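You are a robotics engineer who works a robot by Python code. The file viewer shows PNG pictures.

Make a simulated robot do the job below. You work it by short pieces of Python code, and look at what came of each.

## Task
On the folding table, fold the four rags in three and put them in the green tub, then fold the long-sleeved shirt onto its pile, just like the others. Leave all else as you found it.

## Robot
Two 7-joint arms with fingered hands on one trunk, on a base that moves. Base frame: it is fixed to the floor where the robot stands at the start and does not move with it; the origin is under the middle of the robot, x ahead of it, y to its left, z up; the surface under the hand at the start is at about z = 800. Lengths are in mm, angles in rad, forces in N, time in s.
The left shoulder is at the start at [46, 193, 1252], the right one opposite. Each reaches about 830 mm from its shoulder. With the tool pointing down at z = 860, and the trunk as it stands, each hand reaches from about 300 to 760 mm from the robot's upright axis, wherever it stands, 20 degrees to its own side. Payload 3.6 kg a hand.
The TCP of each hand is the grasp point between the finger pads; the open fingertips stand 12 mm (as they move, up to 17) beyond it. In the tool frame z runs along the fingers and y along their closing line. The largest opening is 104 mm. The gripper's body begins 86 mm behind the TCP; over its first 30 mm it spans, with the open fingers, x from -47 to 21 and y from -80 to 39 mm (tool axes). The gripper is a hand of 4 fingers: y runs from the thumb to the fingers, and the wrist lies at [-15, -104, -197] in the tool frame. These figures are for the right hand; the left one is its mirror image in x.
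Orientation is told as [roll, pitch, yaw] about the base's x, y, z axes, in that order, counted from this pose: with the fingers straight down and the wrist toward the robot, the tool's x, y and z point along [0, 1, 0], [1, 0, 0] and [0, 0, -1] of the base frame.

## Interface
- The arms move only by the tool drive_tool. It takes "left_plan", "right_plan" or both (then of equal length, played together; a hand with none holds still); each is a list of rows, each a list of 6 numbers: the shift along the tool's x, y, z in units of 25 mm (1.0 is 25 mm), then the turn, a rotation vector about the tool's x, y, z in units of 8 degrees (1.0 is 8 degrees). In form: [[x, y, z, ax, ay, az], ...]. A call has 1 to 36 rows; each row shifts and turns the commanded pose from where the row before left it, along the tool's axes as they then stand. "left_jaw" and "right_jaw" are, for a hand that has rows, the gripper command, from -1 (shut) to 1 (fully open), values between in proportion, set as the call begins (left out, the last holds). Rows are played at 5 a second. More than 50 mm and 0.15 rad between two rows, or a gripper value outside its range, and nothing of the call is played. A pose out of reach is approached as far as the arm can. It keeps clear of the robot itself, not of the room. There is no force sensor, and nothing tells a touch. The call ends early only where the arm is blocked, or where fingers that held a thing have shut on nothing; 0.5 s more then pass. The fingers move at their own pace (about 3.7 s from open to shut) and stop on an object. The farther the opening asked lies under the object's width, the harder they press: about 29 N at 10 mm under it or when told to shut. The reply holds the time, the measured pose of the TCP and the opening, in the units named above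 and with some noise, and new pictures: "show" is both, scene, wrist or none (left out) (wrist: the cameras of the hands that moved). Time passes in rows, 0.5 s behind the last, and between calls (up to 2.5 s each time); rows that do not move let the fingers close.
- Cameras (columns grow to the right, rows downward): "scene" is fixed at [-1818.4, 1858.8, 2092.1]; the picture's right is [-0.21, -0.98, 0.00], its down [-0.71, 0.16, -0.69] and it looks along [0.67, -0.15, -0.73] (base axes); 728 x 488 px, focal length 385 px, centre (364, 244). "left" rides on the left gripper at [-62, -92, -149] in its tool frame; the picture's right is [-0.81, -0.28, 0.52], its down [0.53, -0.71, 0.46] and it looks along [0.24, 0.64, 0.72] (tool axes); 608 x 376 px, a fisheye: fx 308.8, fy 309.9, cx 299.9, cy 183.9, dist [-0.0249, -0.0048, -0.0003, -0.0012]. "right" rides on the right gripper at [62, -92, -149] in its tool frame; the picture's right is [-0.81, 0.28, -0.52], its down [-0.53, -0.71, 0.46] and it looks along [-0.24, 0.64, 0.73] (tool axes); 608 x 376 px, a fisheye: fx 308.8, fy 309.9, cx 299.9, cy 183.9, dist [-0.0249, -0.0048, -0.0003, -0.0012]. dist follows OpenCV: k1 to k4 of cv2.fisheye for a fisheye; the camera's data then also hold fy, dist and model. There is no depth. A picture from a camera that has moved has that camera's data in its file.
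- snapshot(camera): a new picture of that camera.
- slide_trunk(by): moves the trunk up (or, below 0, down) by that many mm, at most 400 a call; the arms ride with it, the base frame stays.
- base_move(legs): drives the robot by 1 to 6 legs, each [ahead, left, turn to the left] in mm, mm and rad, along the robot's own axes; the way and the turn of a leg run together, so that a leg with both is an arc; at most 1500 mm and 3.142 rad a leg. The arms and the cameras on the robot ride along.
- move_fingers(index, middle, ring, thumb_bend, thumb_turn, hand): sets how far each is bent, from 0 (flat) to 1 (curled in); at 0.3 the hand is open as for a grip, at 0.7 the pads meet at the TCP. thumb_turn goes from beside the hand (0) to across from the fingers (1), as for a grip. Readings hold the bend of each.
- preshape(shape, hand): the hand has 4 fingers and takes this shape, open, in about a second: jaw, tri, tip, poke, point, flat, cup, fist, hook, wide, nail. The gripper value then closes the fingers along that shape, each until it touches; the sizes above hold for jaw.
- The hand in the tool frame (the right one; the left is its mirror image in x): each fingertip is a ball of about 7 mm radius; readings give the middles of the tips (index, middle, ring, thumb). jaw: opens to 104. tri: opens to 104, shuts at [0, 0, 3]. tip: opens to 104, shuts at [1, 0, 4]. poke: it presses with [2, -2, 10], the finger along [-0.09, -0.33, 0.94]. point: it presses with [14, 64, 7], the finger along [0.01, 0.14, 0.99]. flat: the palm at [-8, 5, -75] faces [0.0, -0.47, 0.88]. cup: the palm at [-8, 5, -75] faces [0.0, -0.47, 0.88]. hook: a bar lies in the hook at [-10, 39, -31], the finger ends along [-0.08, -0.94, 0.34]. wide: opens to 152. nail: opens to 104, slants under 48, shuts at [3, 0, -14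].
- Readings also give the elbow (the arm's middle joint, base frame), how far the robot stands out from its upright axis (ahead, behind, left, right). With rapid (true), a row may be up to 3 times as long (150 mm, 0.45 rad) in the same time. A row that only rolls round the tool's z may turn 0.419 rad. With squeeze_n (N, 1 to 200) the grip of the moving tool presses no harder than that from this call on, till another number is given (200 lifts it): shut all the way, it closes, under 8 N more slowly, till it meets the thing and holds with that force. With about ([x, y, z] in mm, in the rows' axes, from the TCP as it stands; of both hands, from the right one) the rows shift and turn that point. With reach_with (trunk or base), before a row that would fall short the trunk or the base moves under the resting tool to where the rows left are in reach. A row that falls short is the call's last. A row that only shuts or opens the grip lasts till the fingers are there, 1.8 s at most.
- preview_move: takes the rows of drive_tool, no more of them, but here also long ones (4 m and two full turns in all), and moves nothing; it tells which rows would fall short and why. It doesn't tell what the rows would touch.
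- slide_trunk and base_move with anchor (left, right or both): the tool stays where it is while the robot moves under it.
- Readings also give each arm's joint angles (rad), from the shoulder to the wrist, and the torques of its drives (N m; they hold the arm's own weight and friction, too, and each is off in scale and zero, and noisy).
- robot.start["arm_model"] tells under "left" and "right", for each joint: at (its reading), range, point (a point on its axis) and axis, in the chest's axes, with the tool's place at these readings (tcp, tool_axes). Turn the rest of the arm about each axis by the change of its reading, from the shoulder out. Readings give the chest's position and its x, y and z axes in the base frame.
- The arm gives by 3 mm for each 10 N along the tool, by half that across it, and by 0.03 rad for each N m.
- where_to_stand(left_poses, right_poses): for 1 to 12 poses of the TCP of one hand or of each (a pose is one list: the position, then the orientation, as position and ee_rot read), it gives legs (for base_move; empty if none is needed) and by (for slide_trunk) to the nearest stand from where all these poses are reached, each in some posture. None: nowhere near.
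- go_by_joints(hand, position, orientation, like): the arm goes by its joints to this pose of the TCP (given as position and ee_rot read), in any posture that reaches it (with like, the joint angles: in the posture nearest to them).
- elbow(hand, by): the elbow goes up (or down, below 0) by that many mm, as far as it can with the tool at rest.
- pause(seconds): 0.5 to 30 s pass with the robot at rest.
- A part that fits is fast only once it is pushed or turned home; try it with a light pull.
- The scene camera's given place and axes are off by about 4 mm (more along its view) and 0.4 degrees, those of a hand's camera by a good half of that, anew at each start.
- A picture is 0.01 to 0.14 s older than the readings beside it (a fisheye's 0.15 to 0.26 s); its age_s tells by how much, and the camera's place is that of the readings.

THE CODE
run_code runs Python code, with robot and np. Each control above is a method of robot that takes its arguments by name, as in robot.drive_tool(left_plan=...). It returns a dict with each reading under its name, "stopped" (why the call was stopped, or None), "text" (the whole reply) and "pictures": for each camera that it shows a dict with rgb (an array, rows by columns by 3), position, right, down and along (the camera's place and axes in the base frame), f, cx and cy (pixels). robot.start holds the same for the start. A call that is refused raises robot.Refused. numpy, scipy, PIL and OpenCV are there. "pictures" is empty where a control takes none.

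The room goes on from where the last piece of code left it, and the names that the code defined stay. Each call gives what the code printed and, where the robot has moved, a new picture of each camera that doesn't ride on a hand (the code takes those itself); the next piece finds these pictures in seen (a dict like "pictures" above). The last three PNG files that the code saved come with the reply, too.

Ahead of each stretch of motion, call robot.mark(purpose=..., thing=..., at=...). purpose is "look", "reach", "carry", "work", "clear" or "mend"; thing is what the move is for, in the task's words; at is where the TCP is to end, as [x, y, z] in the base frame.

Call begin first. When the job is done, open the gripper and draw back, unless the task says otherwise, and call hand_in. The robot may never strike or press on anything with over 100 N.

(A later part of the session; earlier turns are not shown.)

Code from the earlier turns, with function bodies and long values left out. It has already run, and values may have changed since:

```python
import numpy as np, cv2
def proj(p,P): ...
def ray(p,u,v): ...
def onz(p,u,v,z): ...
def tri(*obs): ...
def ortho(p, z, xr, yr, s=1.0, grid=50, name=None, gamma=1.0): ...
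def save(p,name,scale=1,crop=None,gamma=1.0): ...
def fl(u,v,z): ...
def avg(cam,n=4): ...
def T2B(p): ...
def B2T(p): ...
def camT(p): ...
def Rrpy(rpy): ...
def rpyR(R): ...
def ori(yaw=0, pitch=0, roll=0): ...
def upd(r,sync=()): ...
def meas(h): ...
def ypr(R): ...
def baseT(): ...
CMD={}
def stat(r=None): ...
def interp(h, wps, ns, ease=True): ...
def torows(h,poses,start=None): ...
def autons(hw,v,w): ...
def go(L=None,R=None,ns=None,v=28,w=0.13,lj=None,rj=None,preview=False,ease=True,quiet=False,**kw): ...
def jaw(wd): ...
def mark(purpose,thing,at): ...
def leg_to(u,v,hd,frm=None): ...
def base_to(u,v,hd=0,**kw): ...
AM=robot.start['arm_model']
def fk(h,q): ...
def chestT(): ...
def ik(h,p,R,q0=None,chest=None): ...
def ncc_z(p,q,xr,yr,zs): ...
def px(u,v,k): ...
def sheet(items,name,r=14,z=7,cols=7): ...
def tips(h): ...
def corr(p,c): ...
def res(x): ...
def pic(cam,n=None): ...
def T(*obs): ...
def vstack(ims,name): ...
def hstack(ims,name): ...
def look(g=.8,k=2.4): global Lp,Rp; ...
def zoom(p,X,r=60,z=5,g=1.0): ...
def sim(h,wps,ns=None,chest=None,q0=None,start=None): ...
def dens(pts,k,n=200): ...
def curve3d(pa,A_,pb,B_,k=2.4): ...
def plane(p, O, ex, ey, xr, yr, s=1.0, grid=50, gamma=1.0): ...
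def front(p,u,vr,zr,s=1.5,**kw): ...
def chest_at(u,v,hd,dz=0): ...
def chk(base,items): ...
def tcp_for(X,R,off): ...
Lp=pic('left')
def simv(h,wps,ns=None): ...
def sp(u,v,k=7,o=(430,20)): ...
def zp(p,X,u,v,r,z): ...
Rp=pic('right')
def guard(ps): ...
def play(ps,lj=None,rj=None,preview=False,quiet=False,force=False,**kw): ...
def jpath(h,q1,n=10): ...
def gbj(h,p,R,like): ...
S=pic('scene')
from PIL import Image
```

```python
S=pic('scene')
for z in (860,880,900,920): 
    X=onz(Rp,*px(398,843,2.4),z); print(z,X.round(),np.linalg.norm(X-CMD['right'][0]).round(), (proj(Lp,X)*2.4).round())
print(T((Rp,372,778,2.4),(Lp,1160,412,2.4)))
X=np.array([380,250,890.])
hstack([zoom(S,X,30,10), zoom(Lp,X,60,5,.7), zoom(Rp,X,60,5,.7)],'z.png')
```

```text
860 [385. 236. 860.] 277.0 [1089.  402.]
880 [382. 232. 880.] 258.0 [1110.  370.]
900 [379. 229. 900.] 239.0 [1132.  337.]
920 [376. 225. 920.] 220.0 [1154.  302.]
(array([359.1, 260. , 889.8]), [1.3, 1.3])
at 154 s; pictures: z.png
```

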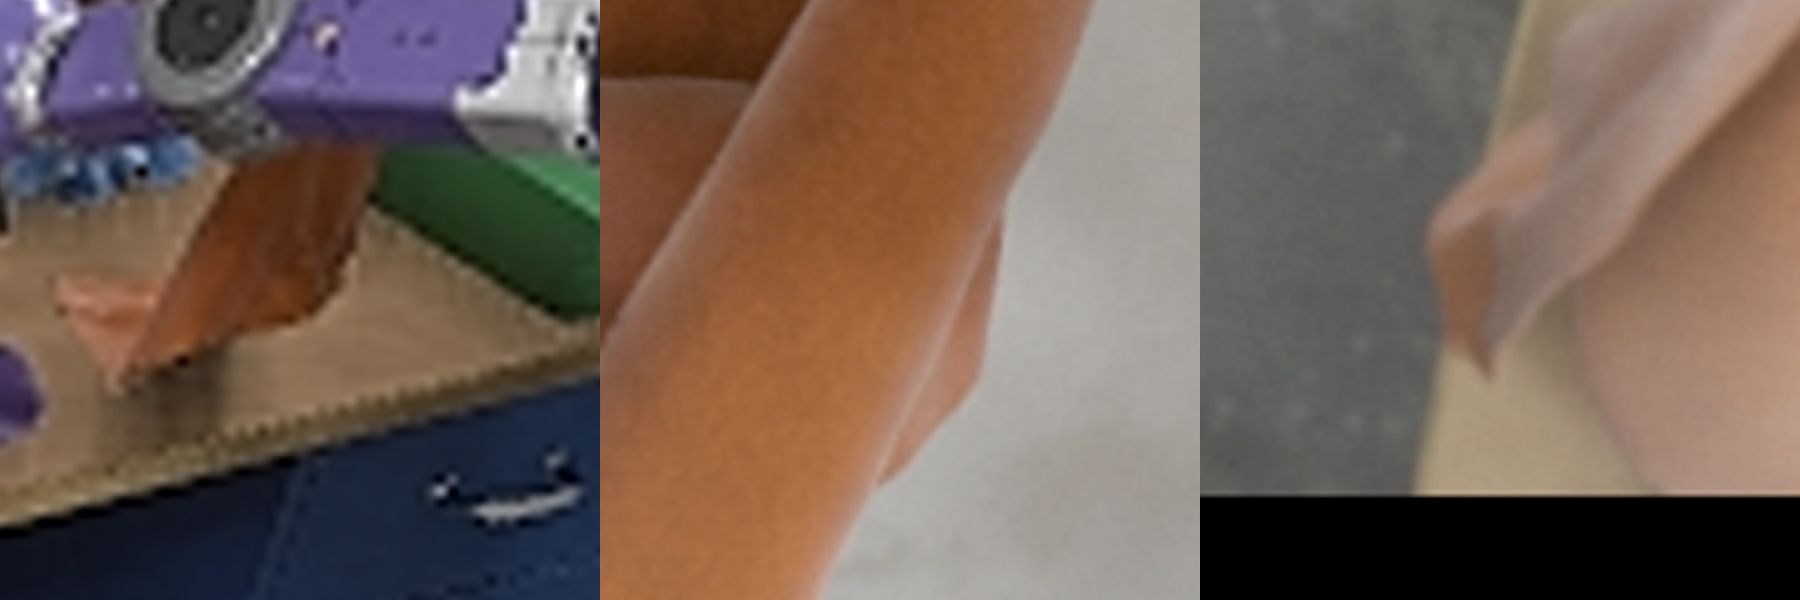

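```python
wp=[((420,265,1140),ori(5,0,0))]
sim('right',wp)
mark('mend','orange rag',(420,265,1140))
go(R=wp)
look(g=.7)
```

```text
right maxerr 0.0 q [ 1.89  0.3  -1.28  1.74  0.97 -1.67  1.23] elbow [ 251.  -29. 1256.] v range -96.0 -29.0 zmin 1210.0 wrist [ 350.  244. 1293.]
left [479.2 439.7 925. ] ypr [-45.1  -0.2 -34.8] err [-0.8 -0.3 -0. ] w 50.0 elbow [ 230.  517. 1161.] q [ 1.51  0.35 -0.55  0.21  1.5  -1.52 -0.94]
right [ 419.4  264.6 1140.5] ypr [ 5.  -0.  -0.1] err [-0.6 -0.4  0.5] w 0.0 elbow [ 251.  -31. 1264.] q [ 1.92  0.31 -1.31  1.74  1.   -1.65  1.24]
t 156.2 base [-9.89740e+01  2.33182e+02 -2.00000e-03] chest [ -74.  231. 1259.]
at 156 s; pictures: scene, l.png, r.png
```

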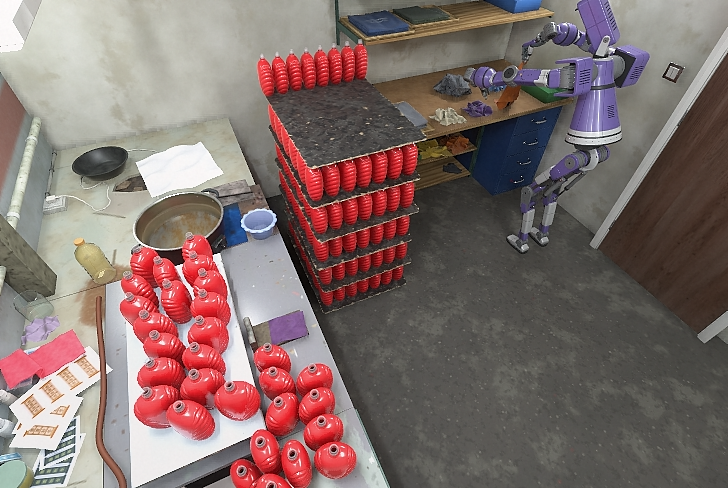

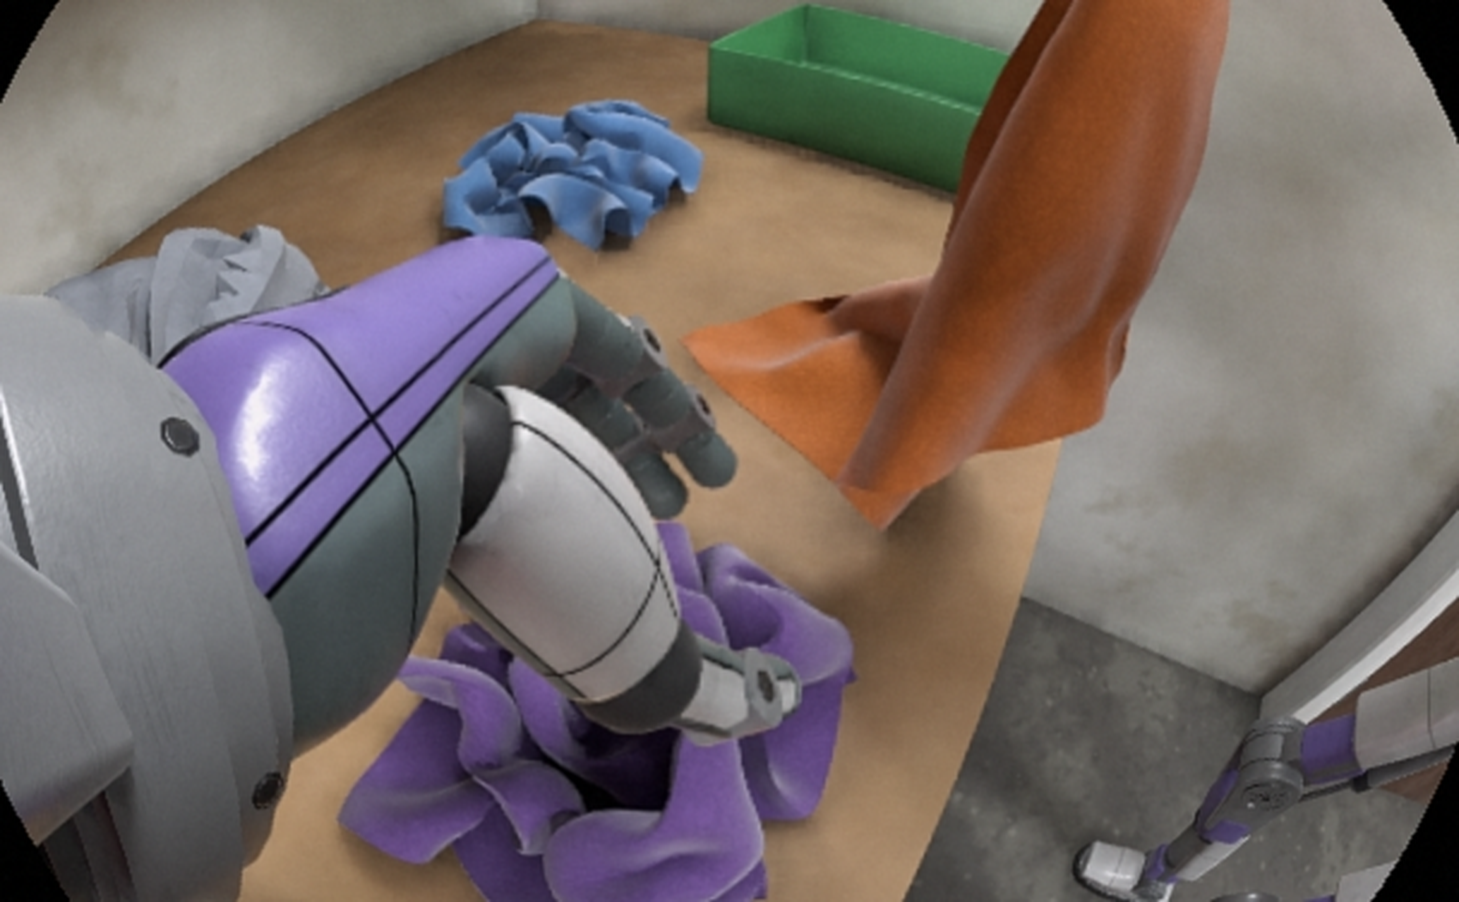

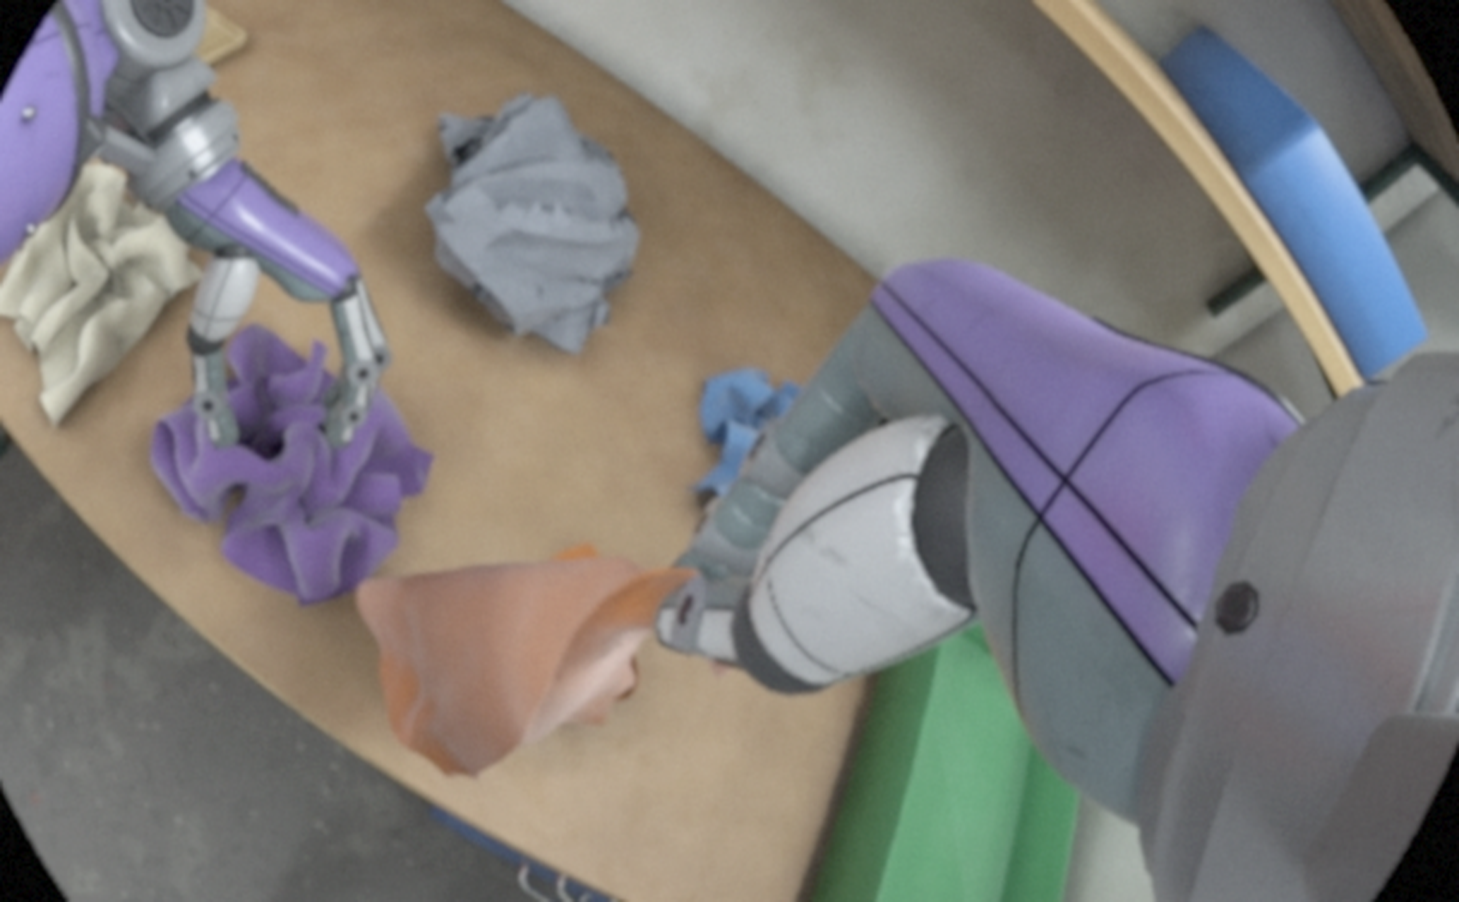

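```python
wp=[((460,255,1225),ori(-25,10,0))]
sim('right',wp)
go(R=wp,ns=[6])
look(g=.7)
S=pic('scene')
hstack([zoom(S,np.array([460,255,1000.]),45,8)],'z.png')
```

```text
right maxerr 0.0 q [ 2.1   0.11 -1.35  1.45  0.88 -1.93  1.54] elbow [ 251.   32. 1321.] v range -21.0 32.0 zmin 1270.0 wrist [ 366.  282. 1364.]
left [479.2 440.  924.8] ypr [-45.1  -0.2 -34.8] err [-0.8  0.  -0.2] w 50.0 elbow [ 227.  521. 1156.] q [ 1.49  0.36 -0.56  0.25  1.51 -1.52 -0.92]
right [ 459.7  255.1 1225.9] ypr [-25.1   9.8   0.1] err [-0.3  0.1  0.9] w 0.0 elbow [ 241.   27. 1357.] q [ 2.24  0.13 -1.52  1.45  1.07 -1.82  1.63]
t 158.6 base [-9.89740e+01  2.33182e+02 -2.00000e-03] chest [ -73.  231. 1259.]
at 160 s; pictures: scene, l.png, r.png, z.png
```

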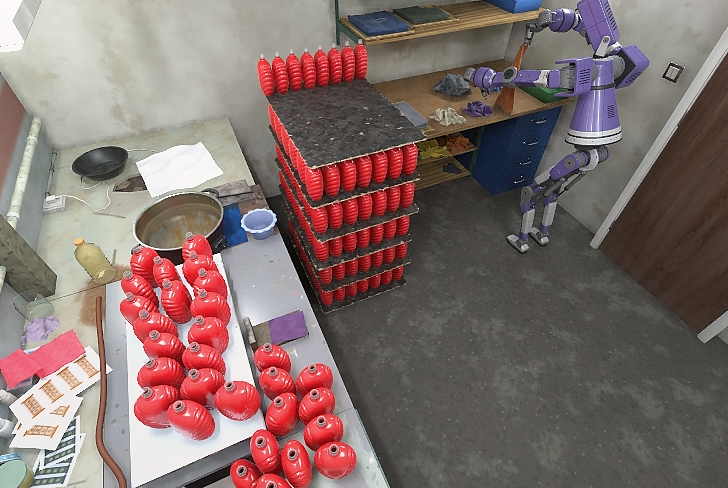

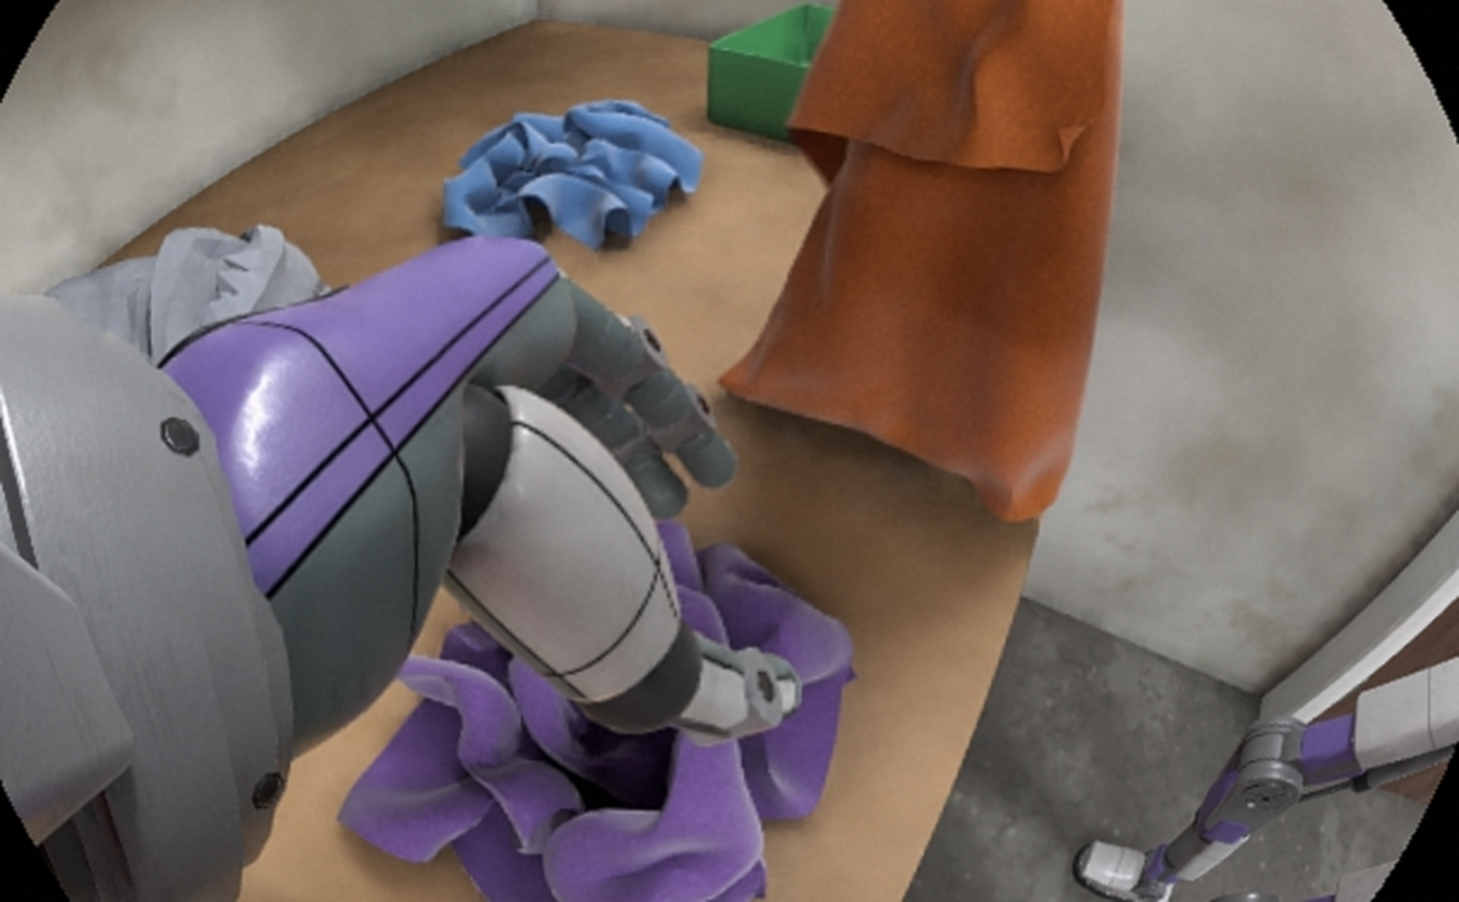

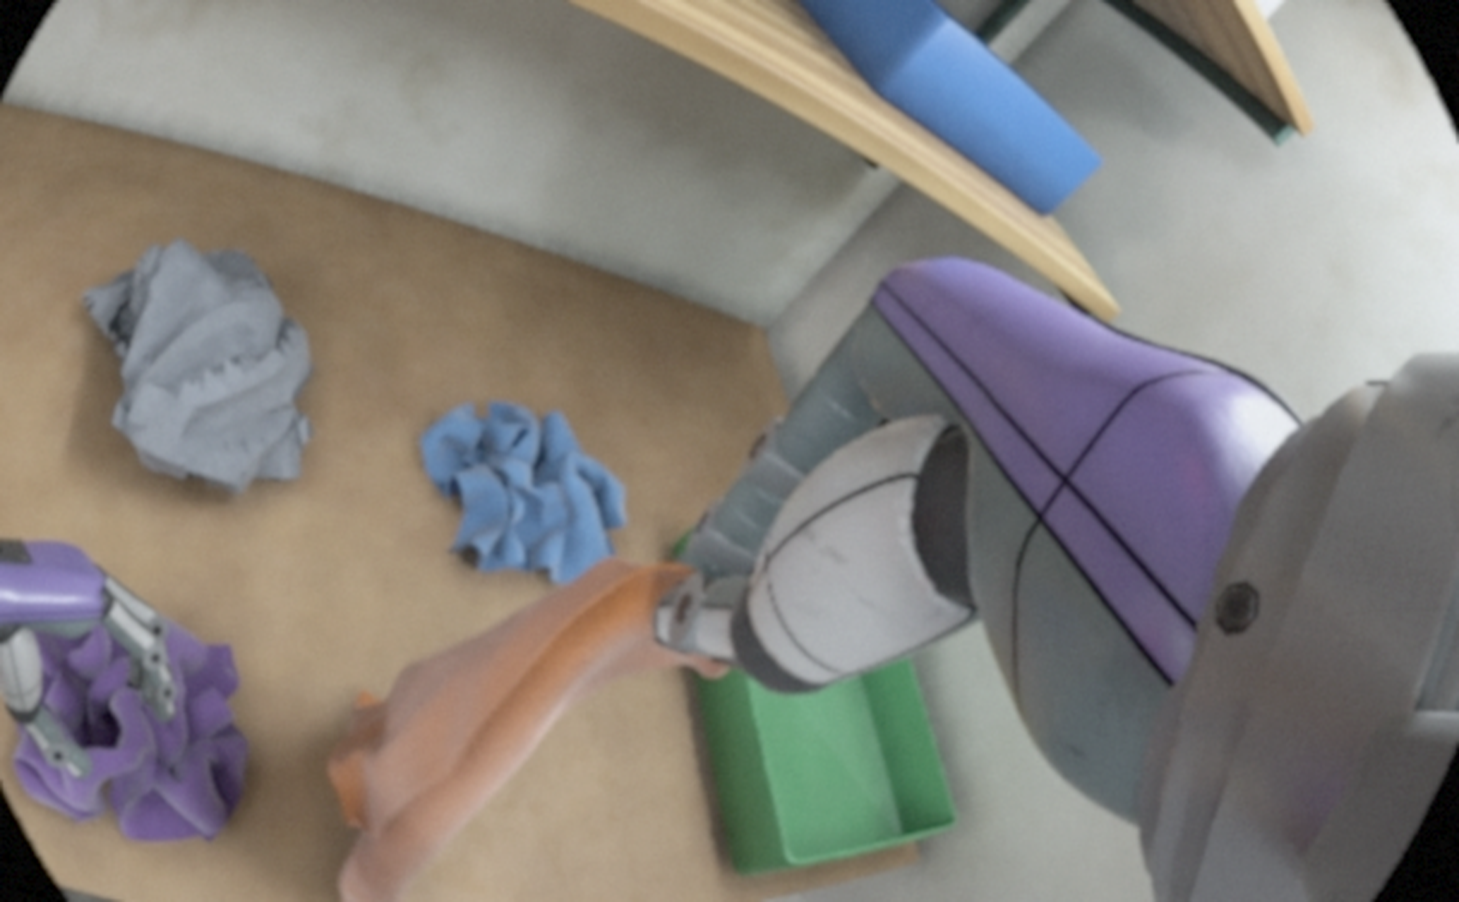

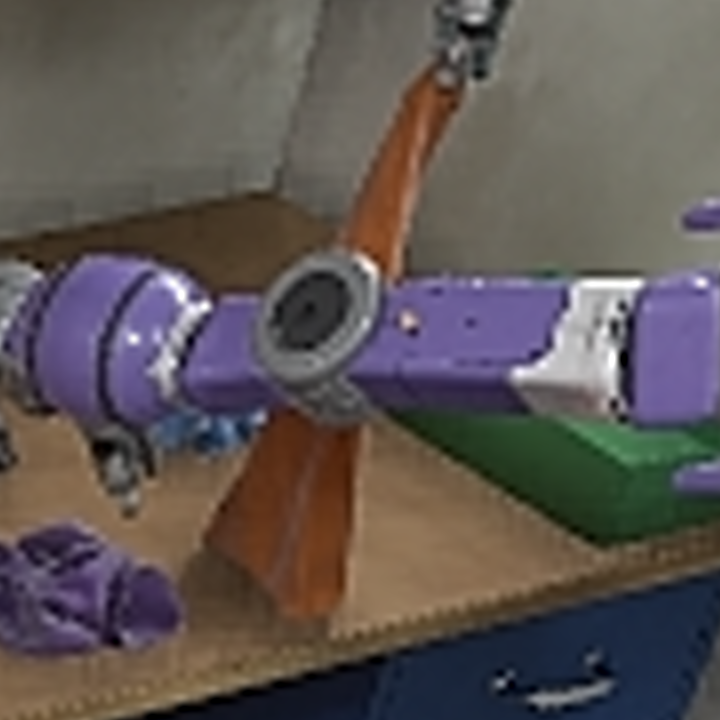

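```python
print(T((Lp,1087,126,2.4),(Rp,358,828,2.4)),T((Lp,1087,126,2.4),(Rp,330,772,2.4)),T((Lp,1060,170,2.4),(Rp,358,828,2.4)),T((Lp,1060,170,2.4),(Rp,330,772,2.4)))
print(T((Lp,790,128,2.4),(Rp,405,672,2.4)),T((Lp,722,382,2.4),(Rp,362,695,2.4)))
X=T((Lp,1075,140,2.4),(Rp,345,800,2.4))[0]
hstack([zoom(Lp,X,50,8,.7), zoom(Rp,X,50,8,.8)],'z.png'); print(X)
```

```text
(array([ 431.6,  307.2, 1011.6]), [0.3, 0.3]) (array([ 443.4,  321.6, 1019. ]), [11.5, 11.5]) (array([435. , 304.4, 993.1]), [1.2, 1.2]) (array([ 447.1,  319.7, 1002.1]), [11.4, 11.4])
(array([536. , 271.7, 961.7]), [6.0, 6.0]) (array([563.9, 272.6, 811.4]), [2.1, 2.1])
[ 439.3  312.9 1008.8]
at 160 s; pictures: z.png
```

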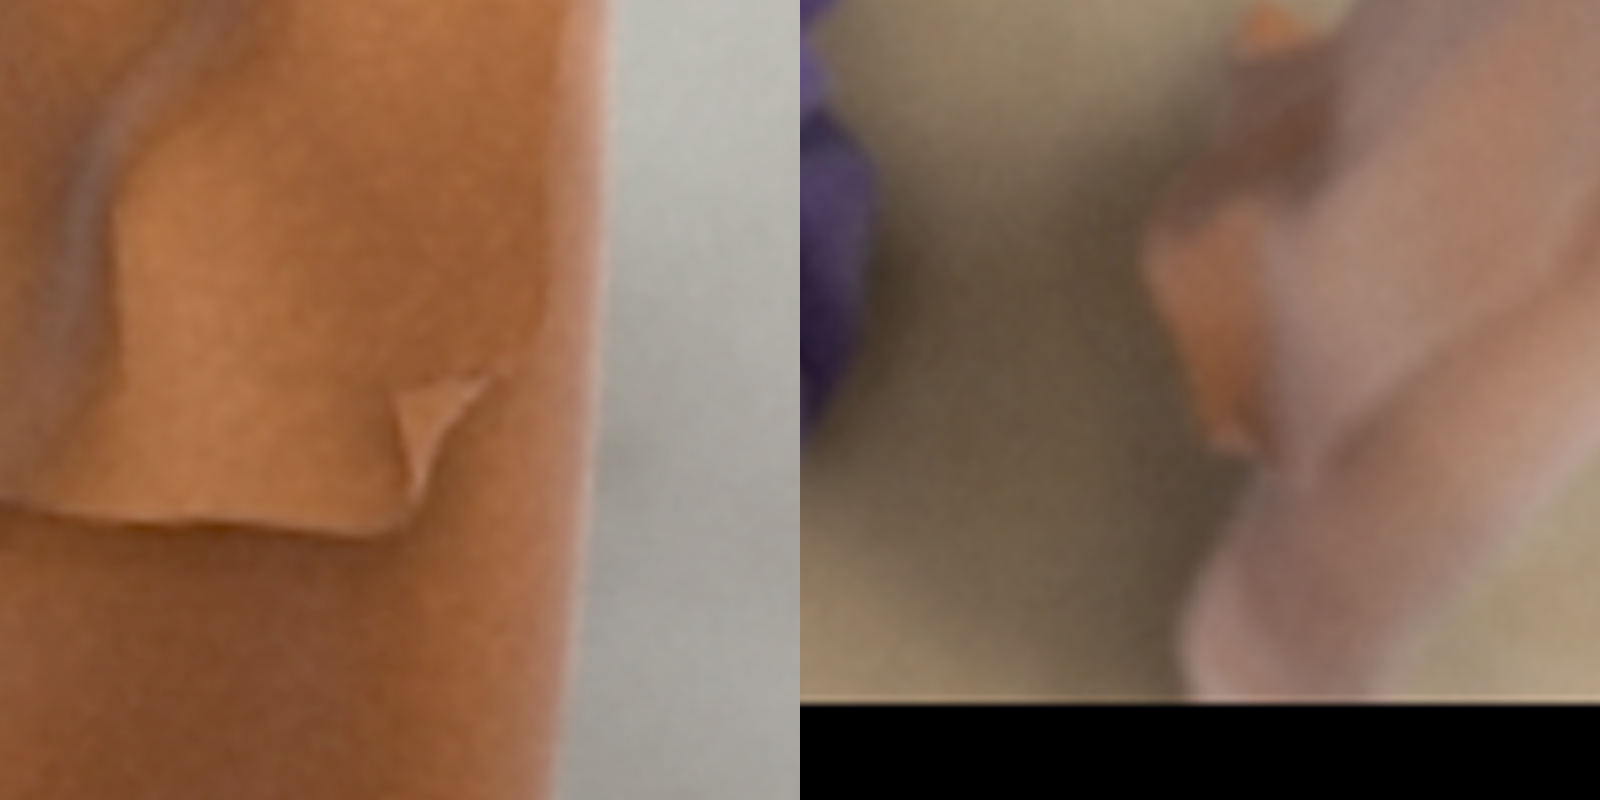

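```python
print(np.round(AM['left']['range'],2).tolist())
for y,r in [(75,-70),(65,-60),(80,-85),(70,-45)]:
    R=ori(y,0,r)
    print(y,r,'z',R[:,2].round(2),'y',R[:,1].round(2),'cam',(R@[-62,-92,-149]).round())
    q=sim('left',[((400,420,985),ori(y/3,0,-50)),((365,330,1005),R),((445,305,1005),R)])
```

```text
[[-1.15, 2.97], [-0.4, 2.57], [-2.57, 2.57], [0.03, 2.51], [-2.86, 2.86], [-2.01, 2.01], [-3.0, 3.0]]
75 -70 z [ 0.91 -0.24 -0.34] y [0.26 0.97 0.  ] cam [-139.  -58.  109.]
left maxerr 0.0 q [ 0.3  -0.4  -0.28  1.94 -1.12 -0.85  2.  ] elbow [-38. 294. 968.] v range 293.0 633.0 zmin 941.0 wrist [ 282.  275. 1043.]
65 -60 z [ 0.78 -0.37 -0.5 ] y [0.42 0.91 0.  ] cam [-128.  -42.  128.]
left maxerr 0.0 q [ 0.38 -0.28 -0.28  2.05 -0.74 -1.06  1.63] elbow [-14. 328. 957.] v range 328.0 634.0 zmin 940.0 wrist [ 288.  300. 1069.]
80 -85 z [ 0.98 -0.17 -0.09] y [0.17 0.98 0.  ] cam [-157.  -66.   75.]
left maxerr 0.0 q [ 0.26 -0.4  -0.27  1.79 -1.59 -0.7   2.63] elbow [-49. 294. 967.] v range 293.0 632.0 zmin 942.0 wrist [ 281.  261. 1003.]
70 -45 z [ 0.66 -0.24 -0.71] y [ 0.34  0.94 -0.  ] cam [-89. -65. 149.]
left maxerr 0.0 q [ 0.62 -0.15 -0.45  1.97 -0.73 -1.58  1.68] elbow [ 58. 365. 966.] v range 365.0 634.0 zmin 942.0 wrist [ 309.  279. 1103.]
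at 160 s; pictures: none, as the robot has not moved
```

```python
wr=[((475,260,1238),ori(-48,10,0)),((485,262,1240),ori(-62,10,0))]
wl=[((425,440,975),ori(5,0,-50)),((400,385,1010),ori(50,0,-62))]
sim('right',wr,[6,6]); sim('left',wl,[7,7])
mark('reach','orange rag',(400,385,1010))
go(L=wl,R=wr,ns=[7,7],lj=jaw(44))
robot.pause(seconds=1)
look(g=.7)
```

```text
right maxerr 0.0 q [ 2.26 -0.36 -1.62  0.51  1.05 -2.01  1.7 ] elbow [ 210.  175. 1349.] v range 38.0 175.0 zmin 1349.0 wrist [ 426.  340. 1379.]
left maxerr 0.0 q [ 0.25  0.07 -0.04  2.31 -0.03 -1.03  1.36] elbow [-53. 443. 940.] v range 443.0 639.0 zmin 940.0 wrist [ 245.  422. 1069.]
left [ 399.9  384.9 1010. ] ypr [ 49.9   0.1 -62.3] err [-0.1 -0.1 -0. ] w 44.6 elbow [-51. 476. 943.] q [ 0.25  0.18 -0.1   2.31 -0.06 -1.03  1.5 ]
right [ 484.6  261.7 1240.6] ypr [-61.8   9.9   0. ] err [-0.4 -0.3  0.6] w 0.0 elbow [ 210.  173. 1354.] q [ 2.28 -0.35 -1.69  0.53  1.14 -1.99  1.71]
t 163.7 base [-9.89740e+01  2.33182e+02 -2.00000e-03] chest [ -73.  231. 1259.]
at 165 s; pictures: scene, l.png, r.png
```

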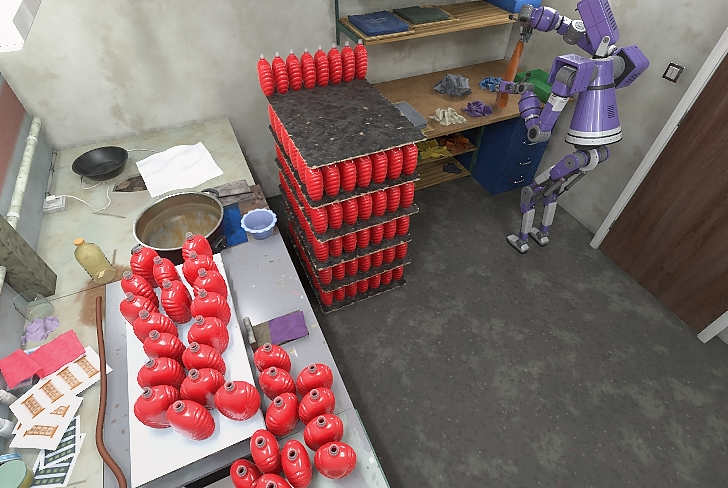

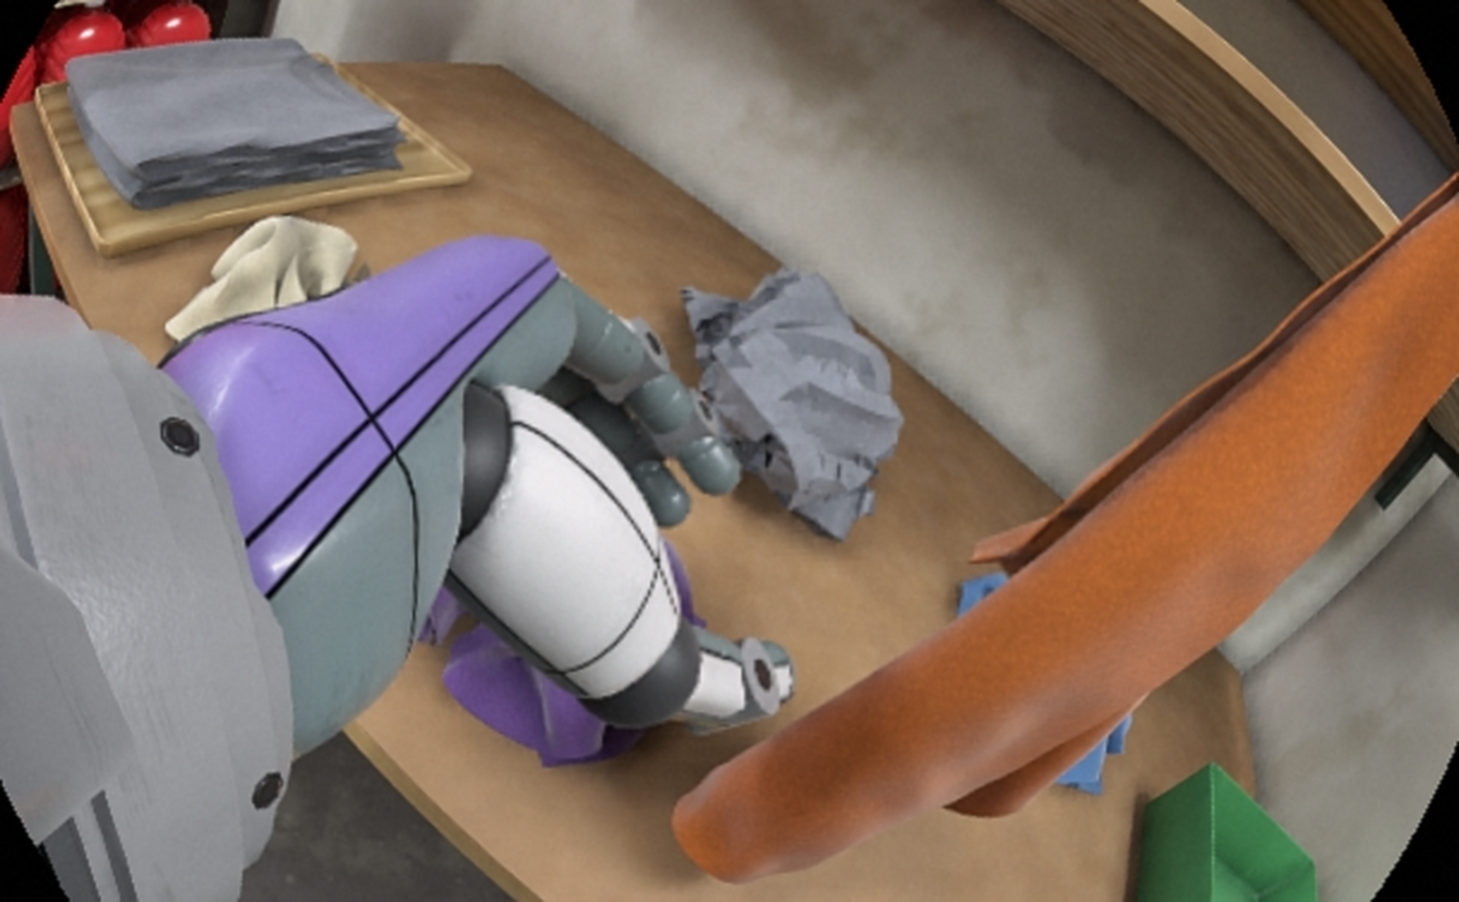

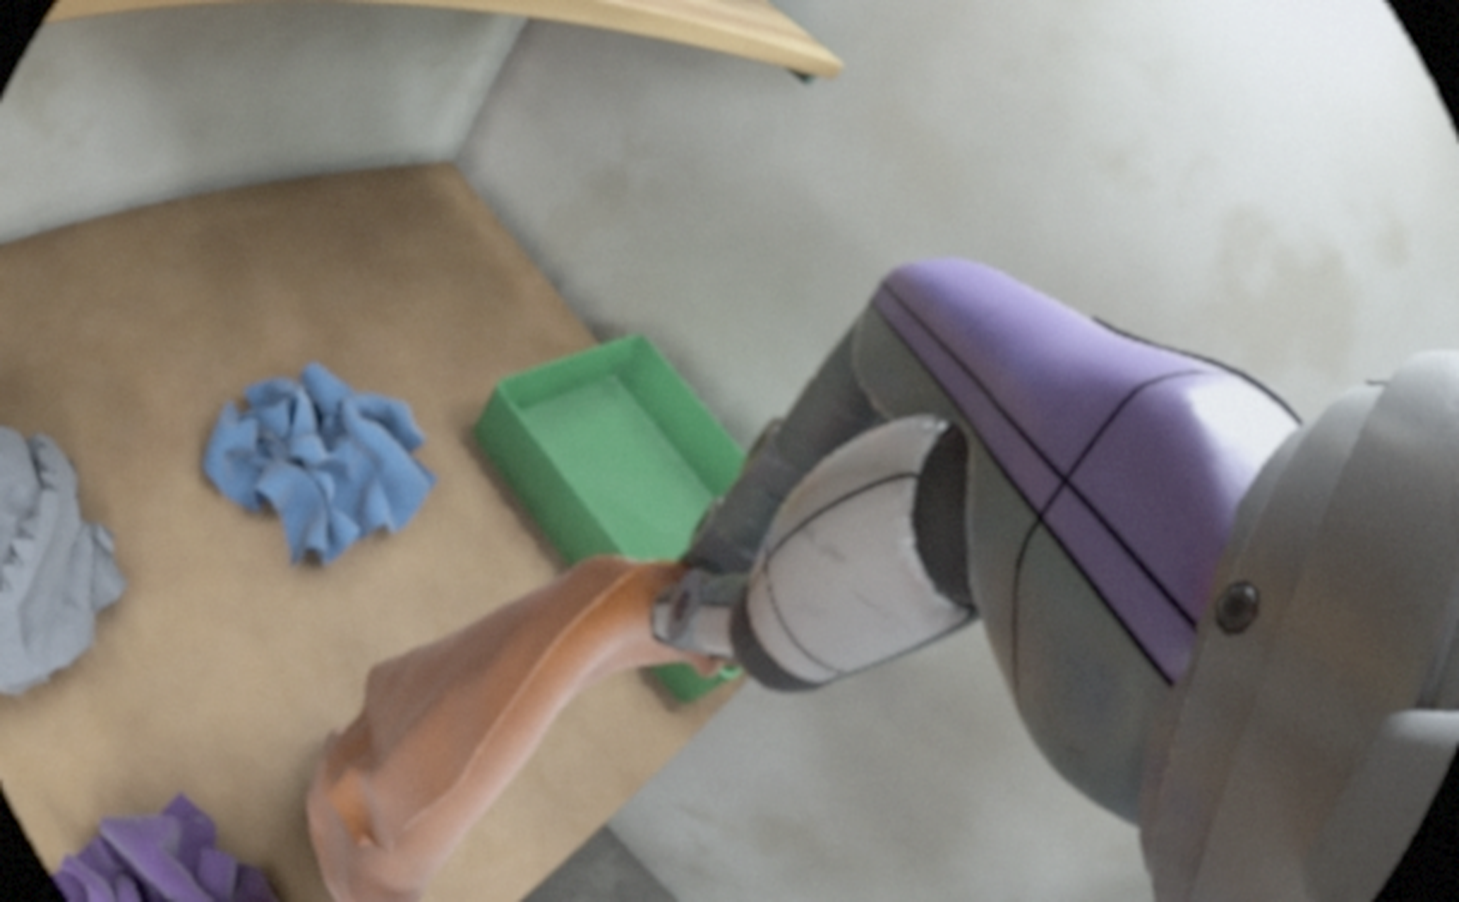

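```python
X=T((Lp,972,560,2.4),(Rp,362,845,2.4)); print(X); X=X[0]
a=zoom(Lp,X,50,8,.7); b=zoom(Rp,X,50,8,.8)
hstack([a,b],'z.png')
S=pic('scene'); hstack([zoom(S,X,40,10)],'z2.png')
print(Lp['position'],Rp['position'])
```

```text
(array([ 486.2,  322. , 1011.9]), [0.9, 0.9])
[ 261.64435548  377.57321234 1133.12522116] [ 485.33302003  389.36990971 1372.58387431]
at 165 s; pictures: z.png, z2.png
```

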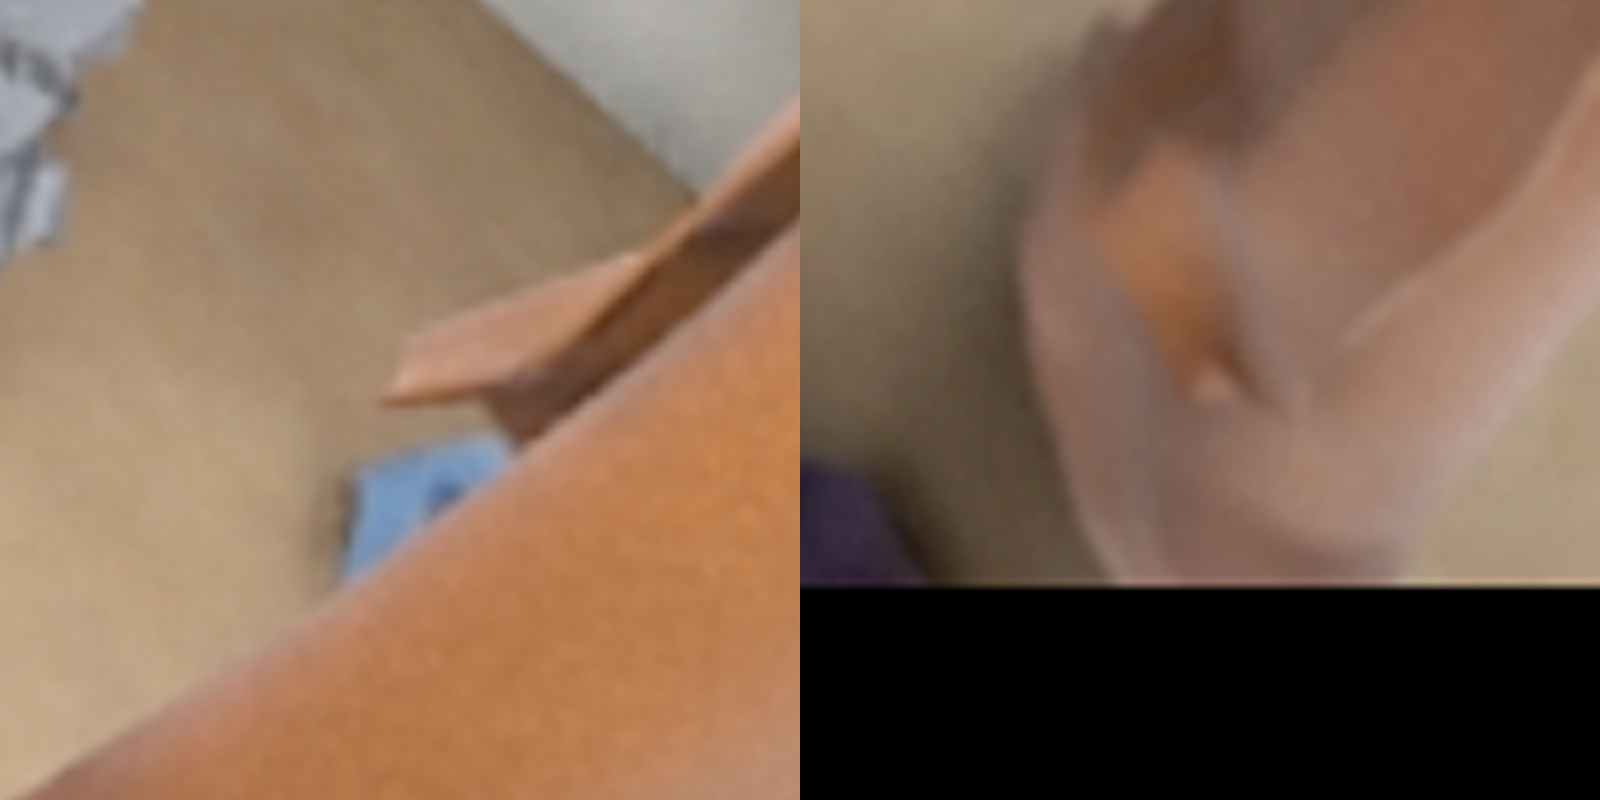

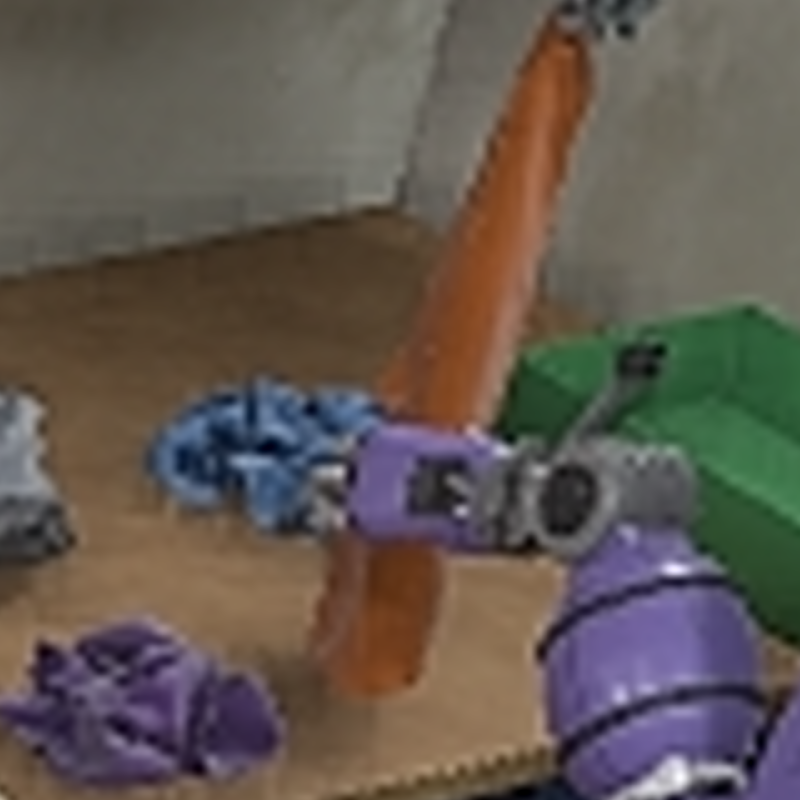

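```python
wr=[((485,262,1205),ori(-58,10,0)),((452,350,1150),ori(-40,5,0))]
wl=[((390,430,995),ori(55,0,-64)),((375,455,955),ori(62,0,-66))]
sim('right',wr,[3,6]); sim('left',wl,[3,6])
go(L=wl,R=wr,ns=[3,6])
robot.pause(seconds=.5)
look(g=.7)
```

```text
right maxerr 0.0 q [ 2.16 -0.29 -1.64  0.95  1.15 -1.83  1.83] elbow [ 228.  154. 1323.] v range 133.0 163.0 zmin 1323.0 wrist [ 378.  393. 1296.]
left maxerr 0.0 q [ 0.04  0.07  0.06  2.23 -0.2  -0.72  1.59] elbow [-118.  447.  946.] v range 447.0 482.0 zmin 943.0 wrist [ 212.  461. 1004.]
left [375.  454.7 954.3] ypr [ 61.8   0.3 -66. ] err [-0.  -0.3 -0.7] w 44.6 elbow [-118.  487.  952.] q [ 0.03  0.2  -0.02  2.22 -0.3  -0.75  1.8 ]
right [ 450.8  350.1 1150.9] ypr [-39.9   4.9   0. ] err [-1.2  0.1  0.9] w 0.0 elbow [ 228.  153. 1321.] q [ 2.15 -0.28 -1.62  0.96  1.13 -1.84  1.83]
t 167.3 base [-9.89940e+01  2.33084e+02 -2.00000e-03] chest [ -73.  231. 1259.]
at 168 s; pictures: scene, l.png, r.png
```

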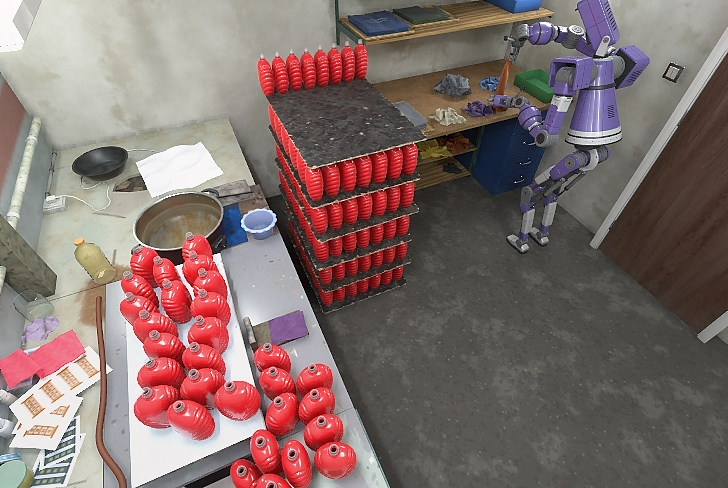

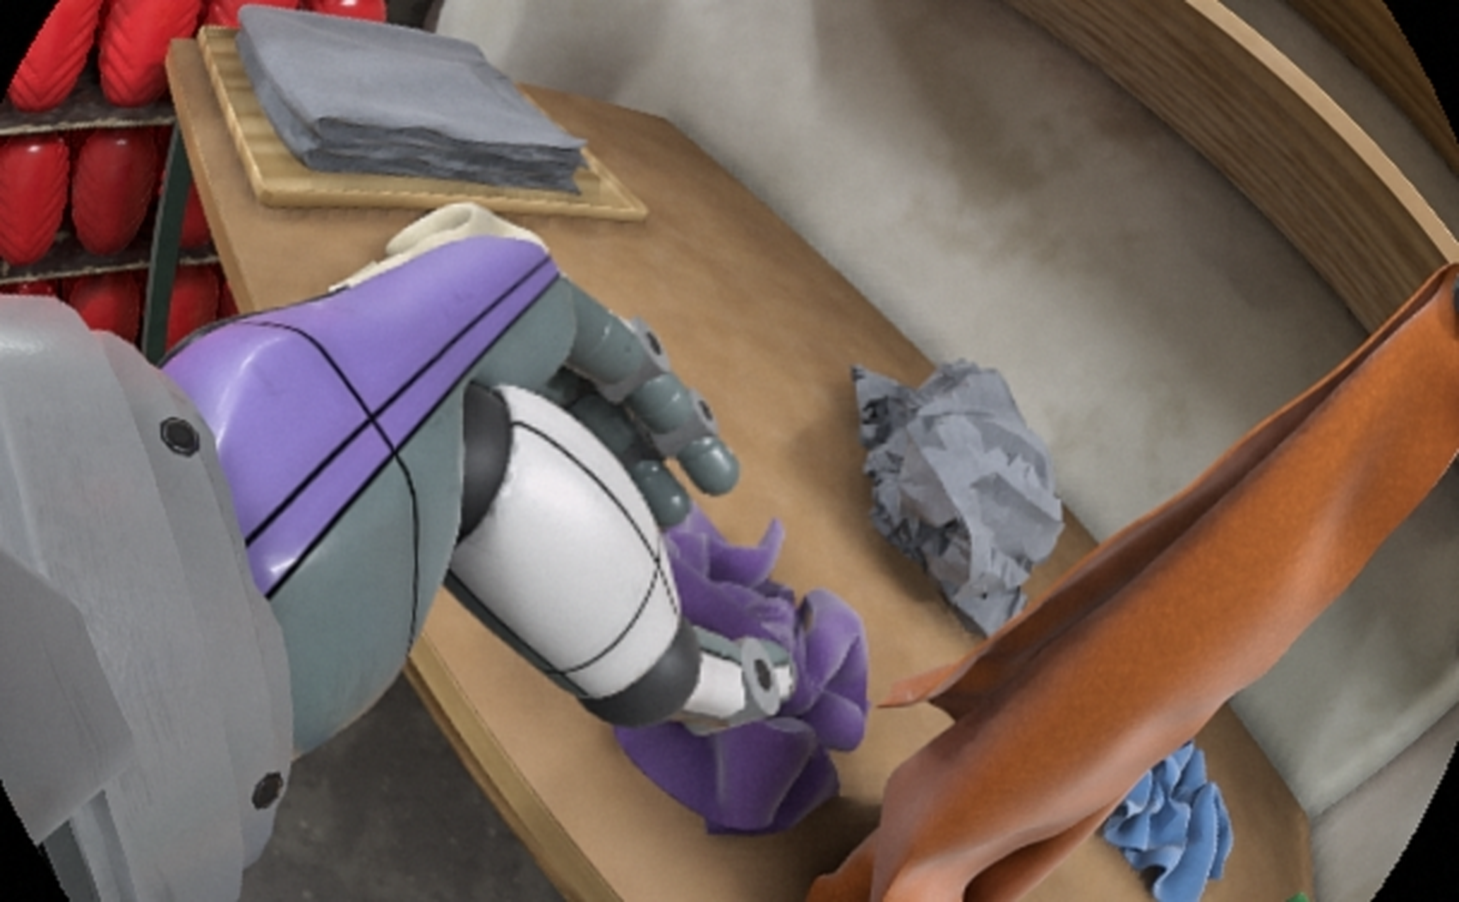

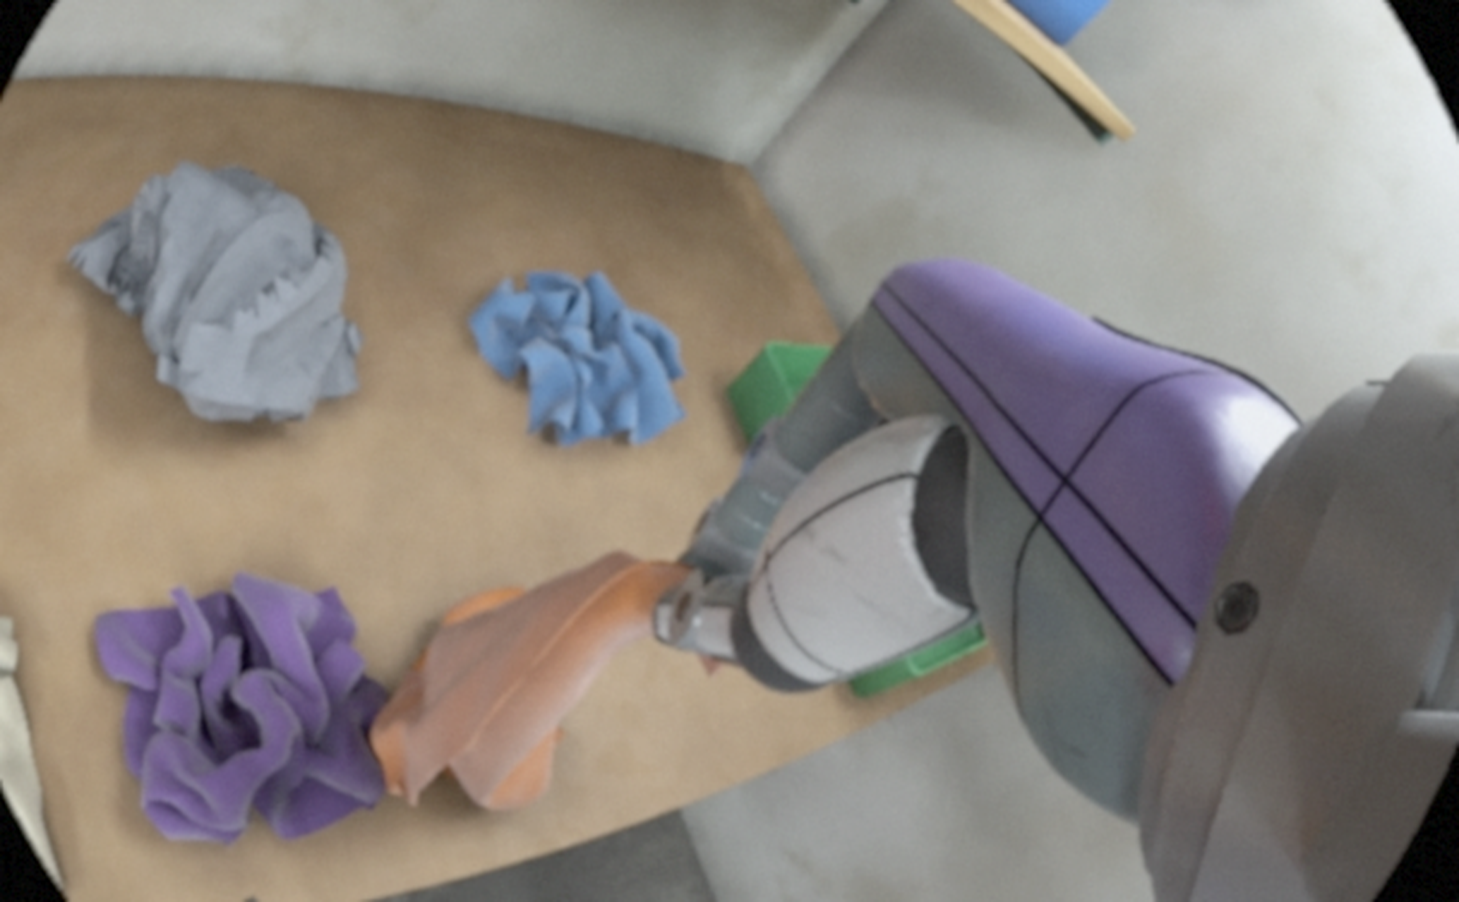

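```python
X=T((Lp,878,706,2.4),(Rp,390,795,2.4)); print(X); X=X[0]
a=zoom(Lp,X,50,8,.7); b=zoom(Rp,X,50,8,.8)
hstack([a,b],'z.png')
def epi(pa,ua,va,pb,poly):
    # point (ua,va) in pa against a polyline in pb (raw px): best 3D point
    poly=np.array(poly,float); best=None
    for i in range(len(poly)-1):
        for t in np.linspace(0,1,25):
            q=poly[i]*(1-t)+poly[i+1]*t; Y,e=tri((pa,ua,va),(pb,q[0],q[1]))
            if best is None or e[0]<best[1]: best=(Y,e[0])
    return best
edge=np.array([(413,803),(445,765),(480,715),(495,680),(560,620),(640,565)])/2.4
for p in [(920,700),(960,675),(1000,640),(1060,580),(1130,525)]: print(p,epi(Lp,*px(*p,2.4),Rp,edge))
print(T((Lp,890,685,2.4),(Rp,372,735,2.4)))
```

```text
(array([436.1, 396.3, 919.4]), [0.2, 0.2])
(920, 700) (array([428.6, 390.2, 938.9]), 0.6)
(960, 675) (array([430.2, 389.4, 954.7]), 0.0)
(1000, 640) (array([431. , 390.6, 972.2]), 0.2)
(1060, 580) (array([432.1, 392.8, 998. ]), 0.0)
(1130, 525) (array([ 436.2,  390.5, 1022.7]), 0.1)
(array([469. , 395.2, 905.5]), [0.9, 0.9])
at 168 s; pictures: z.png
```

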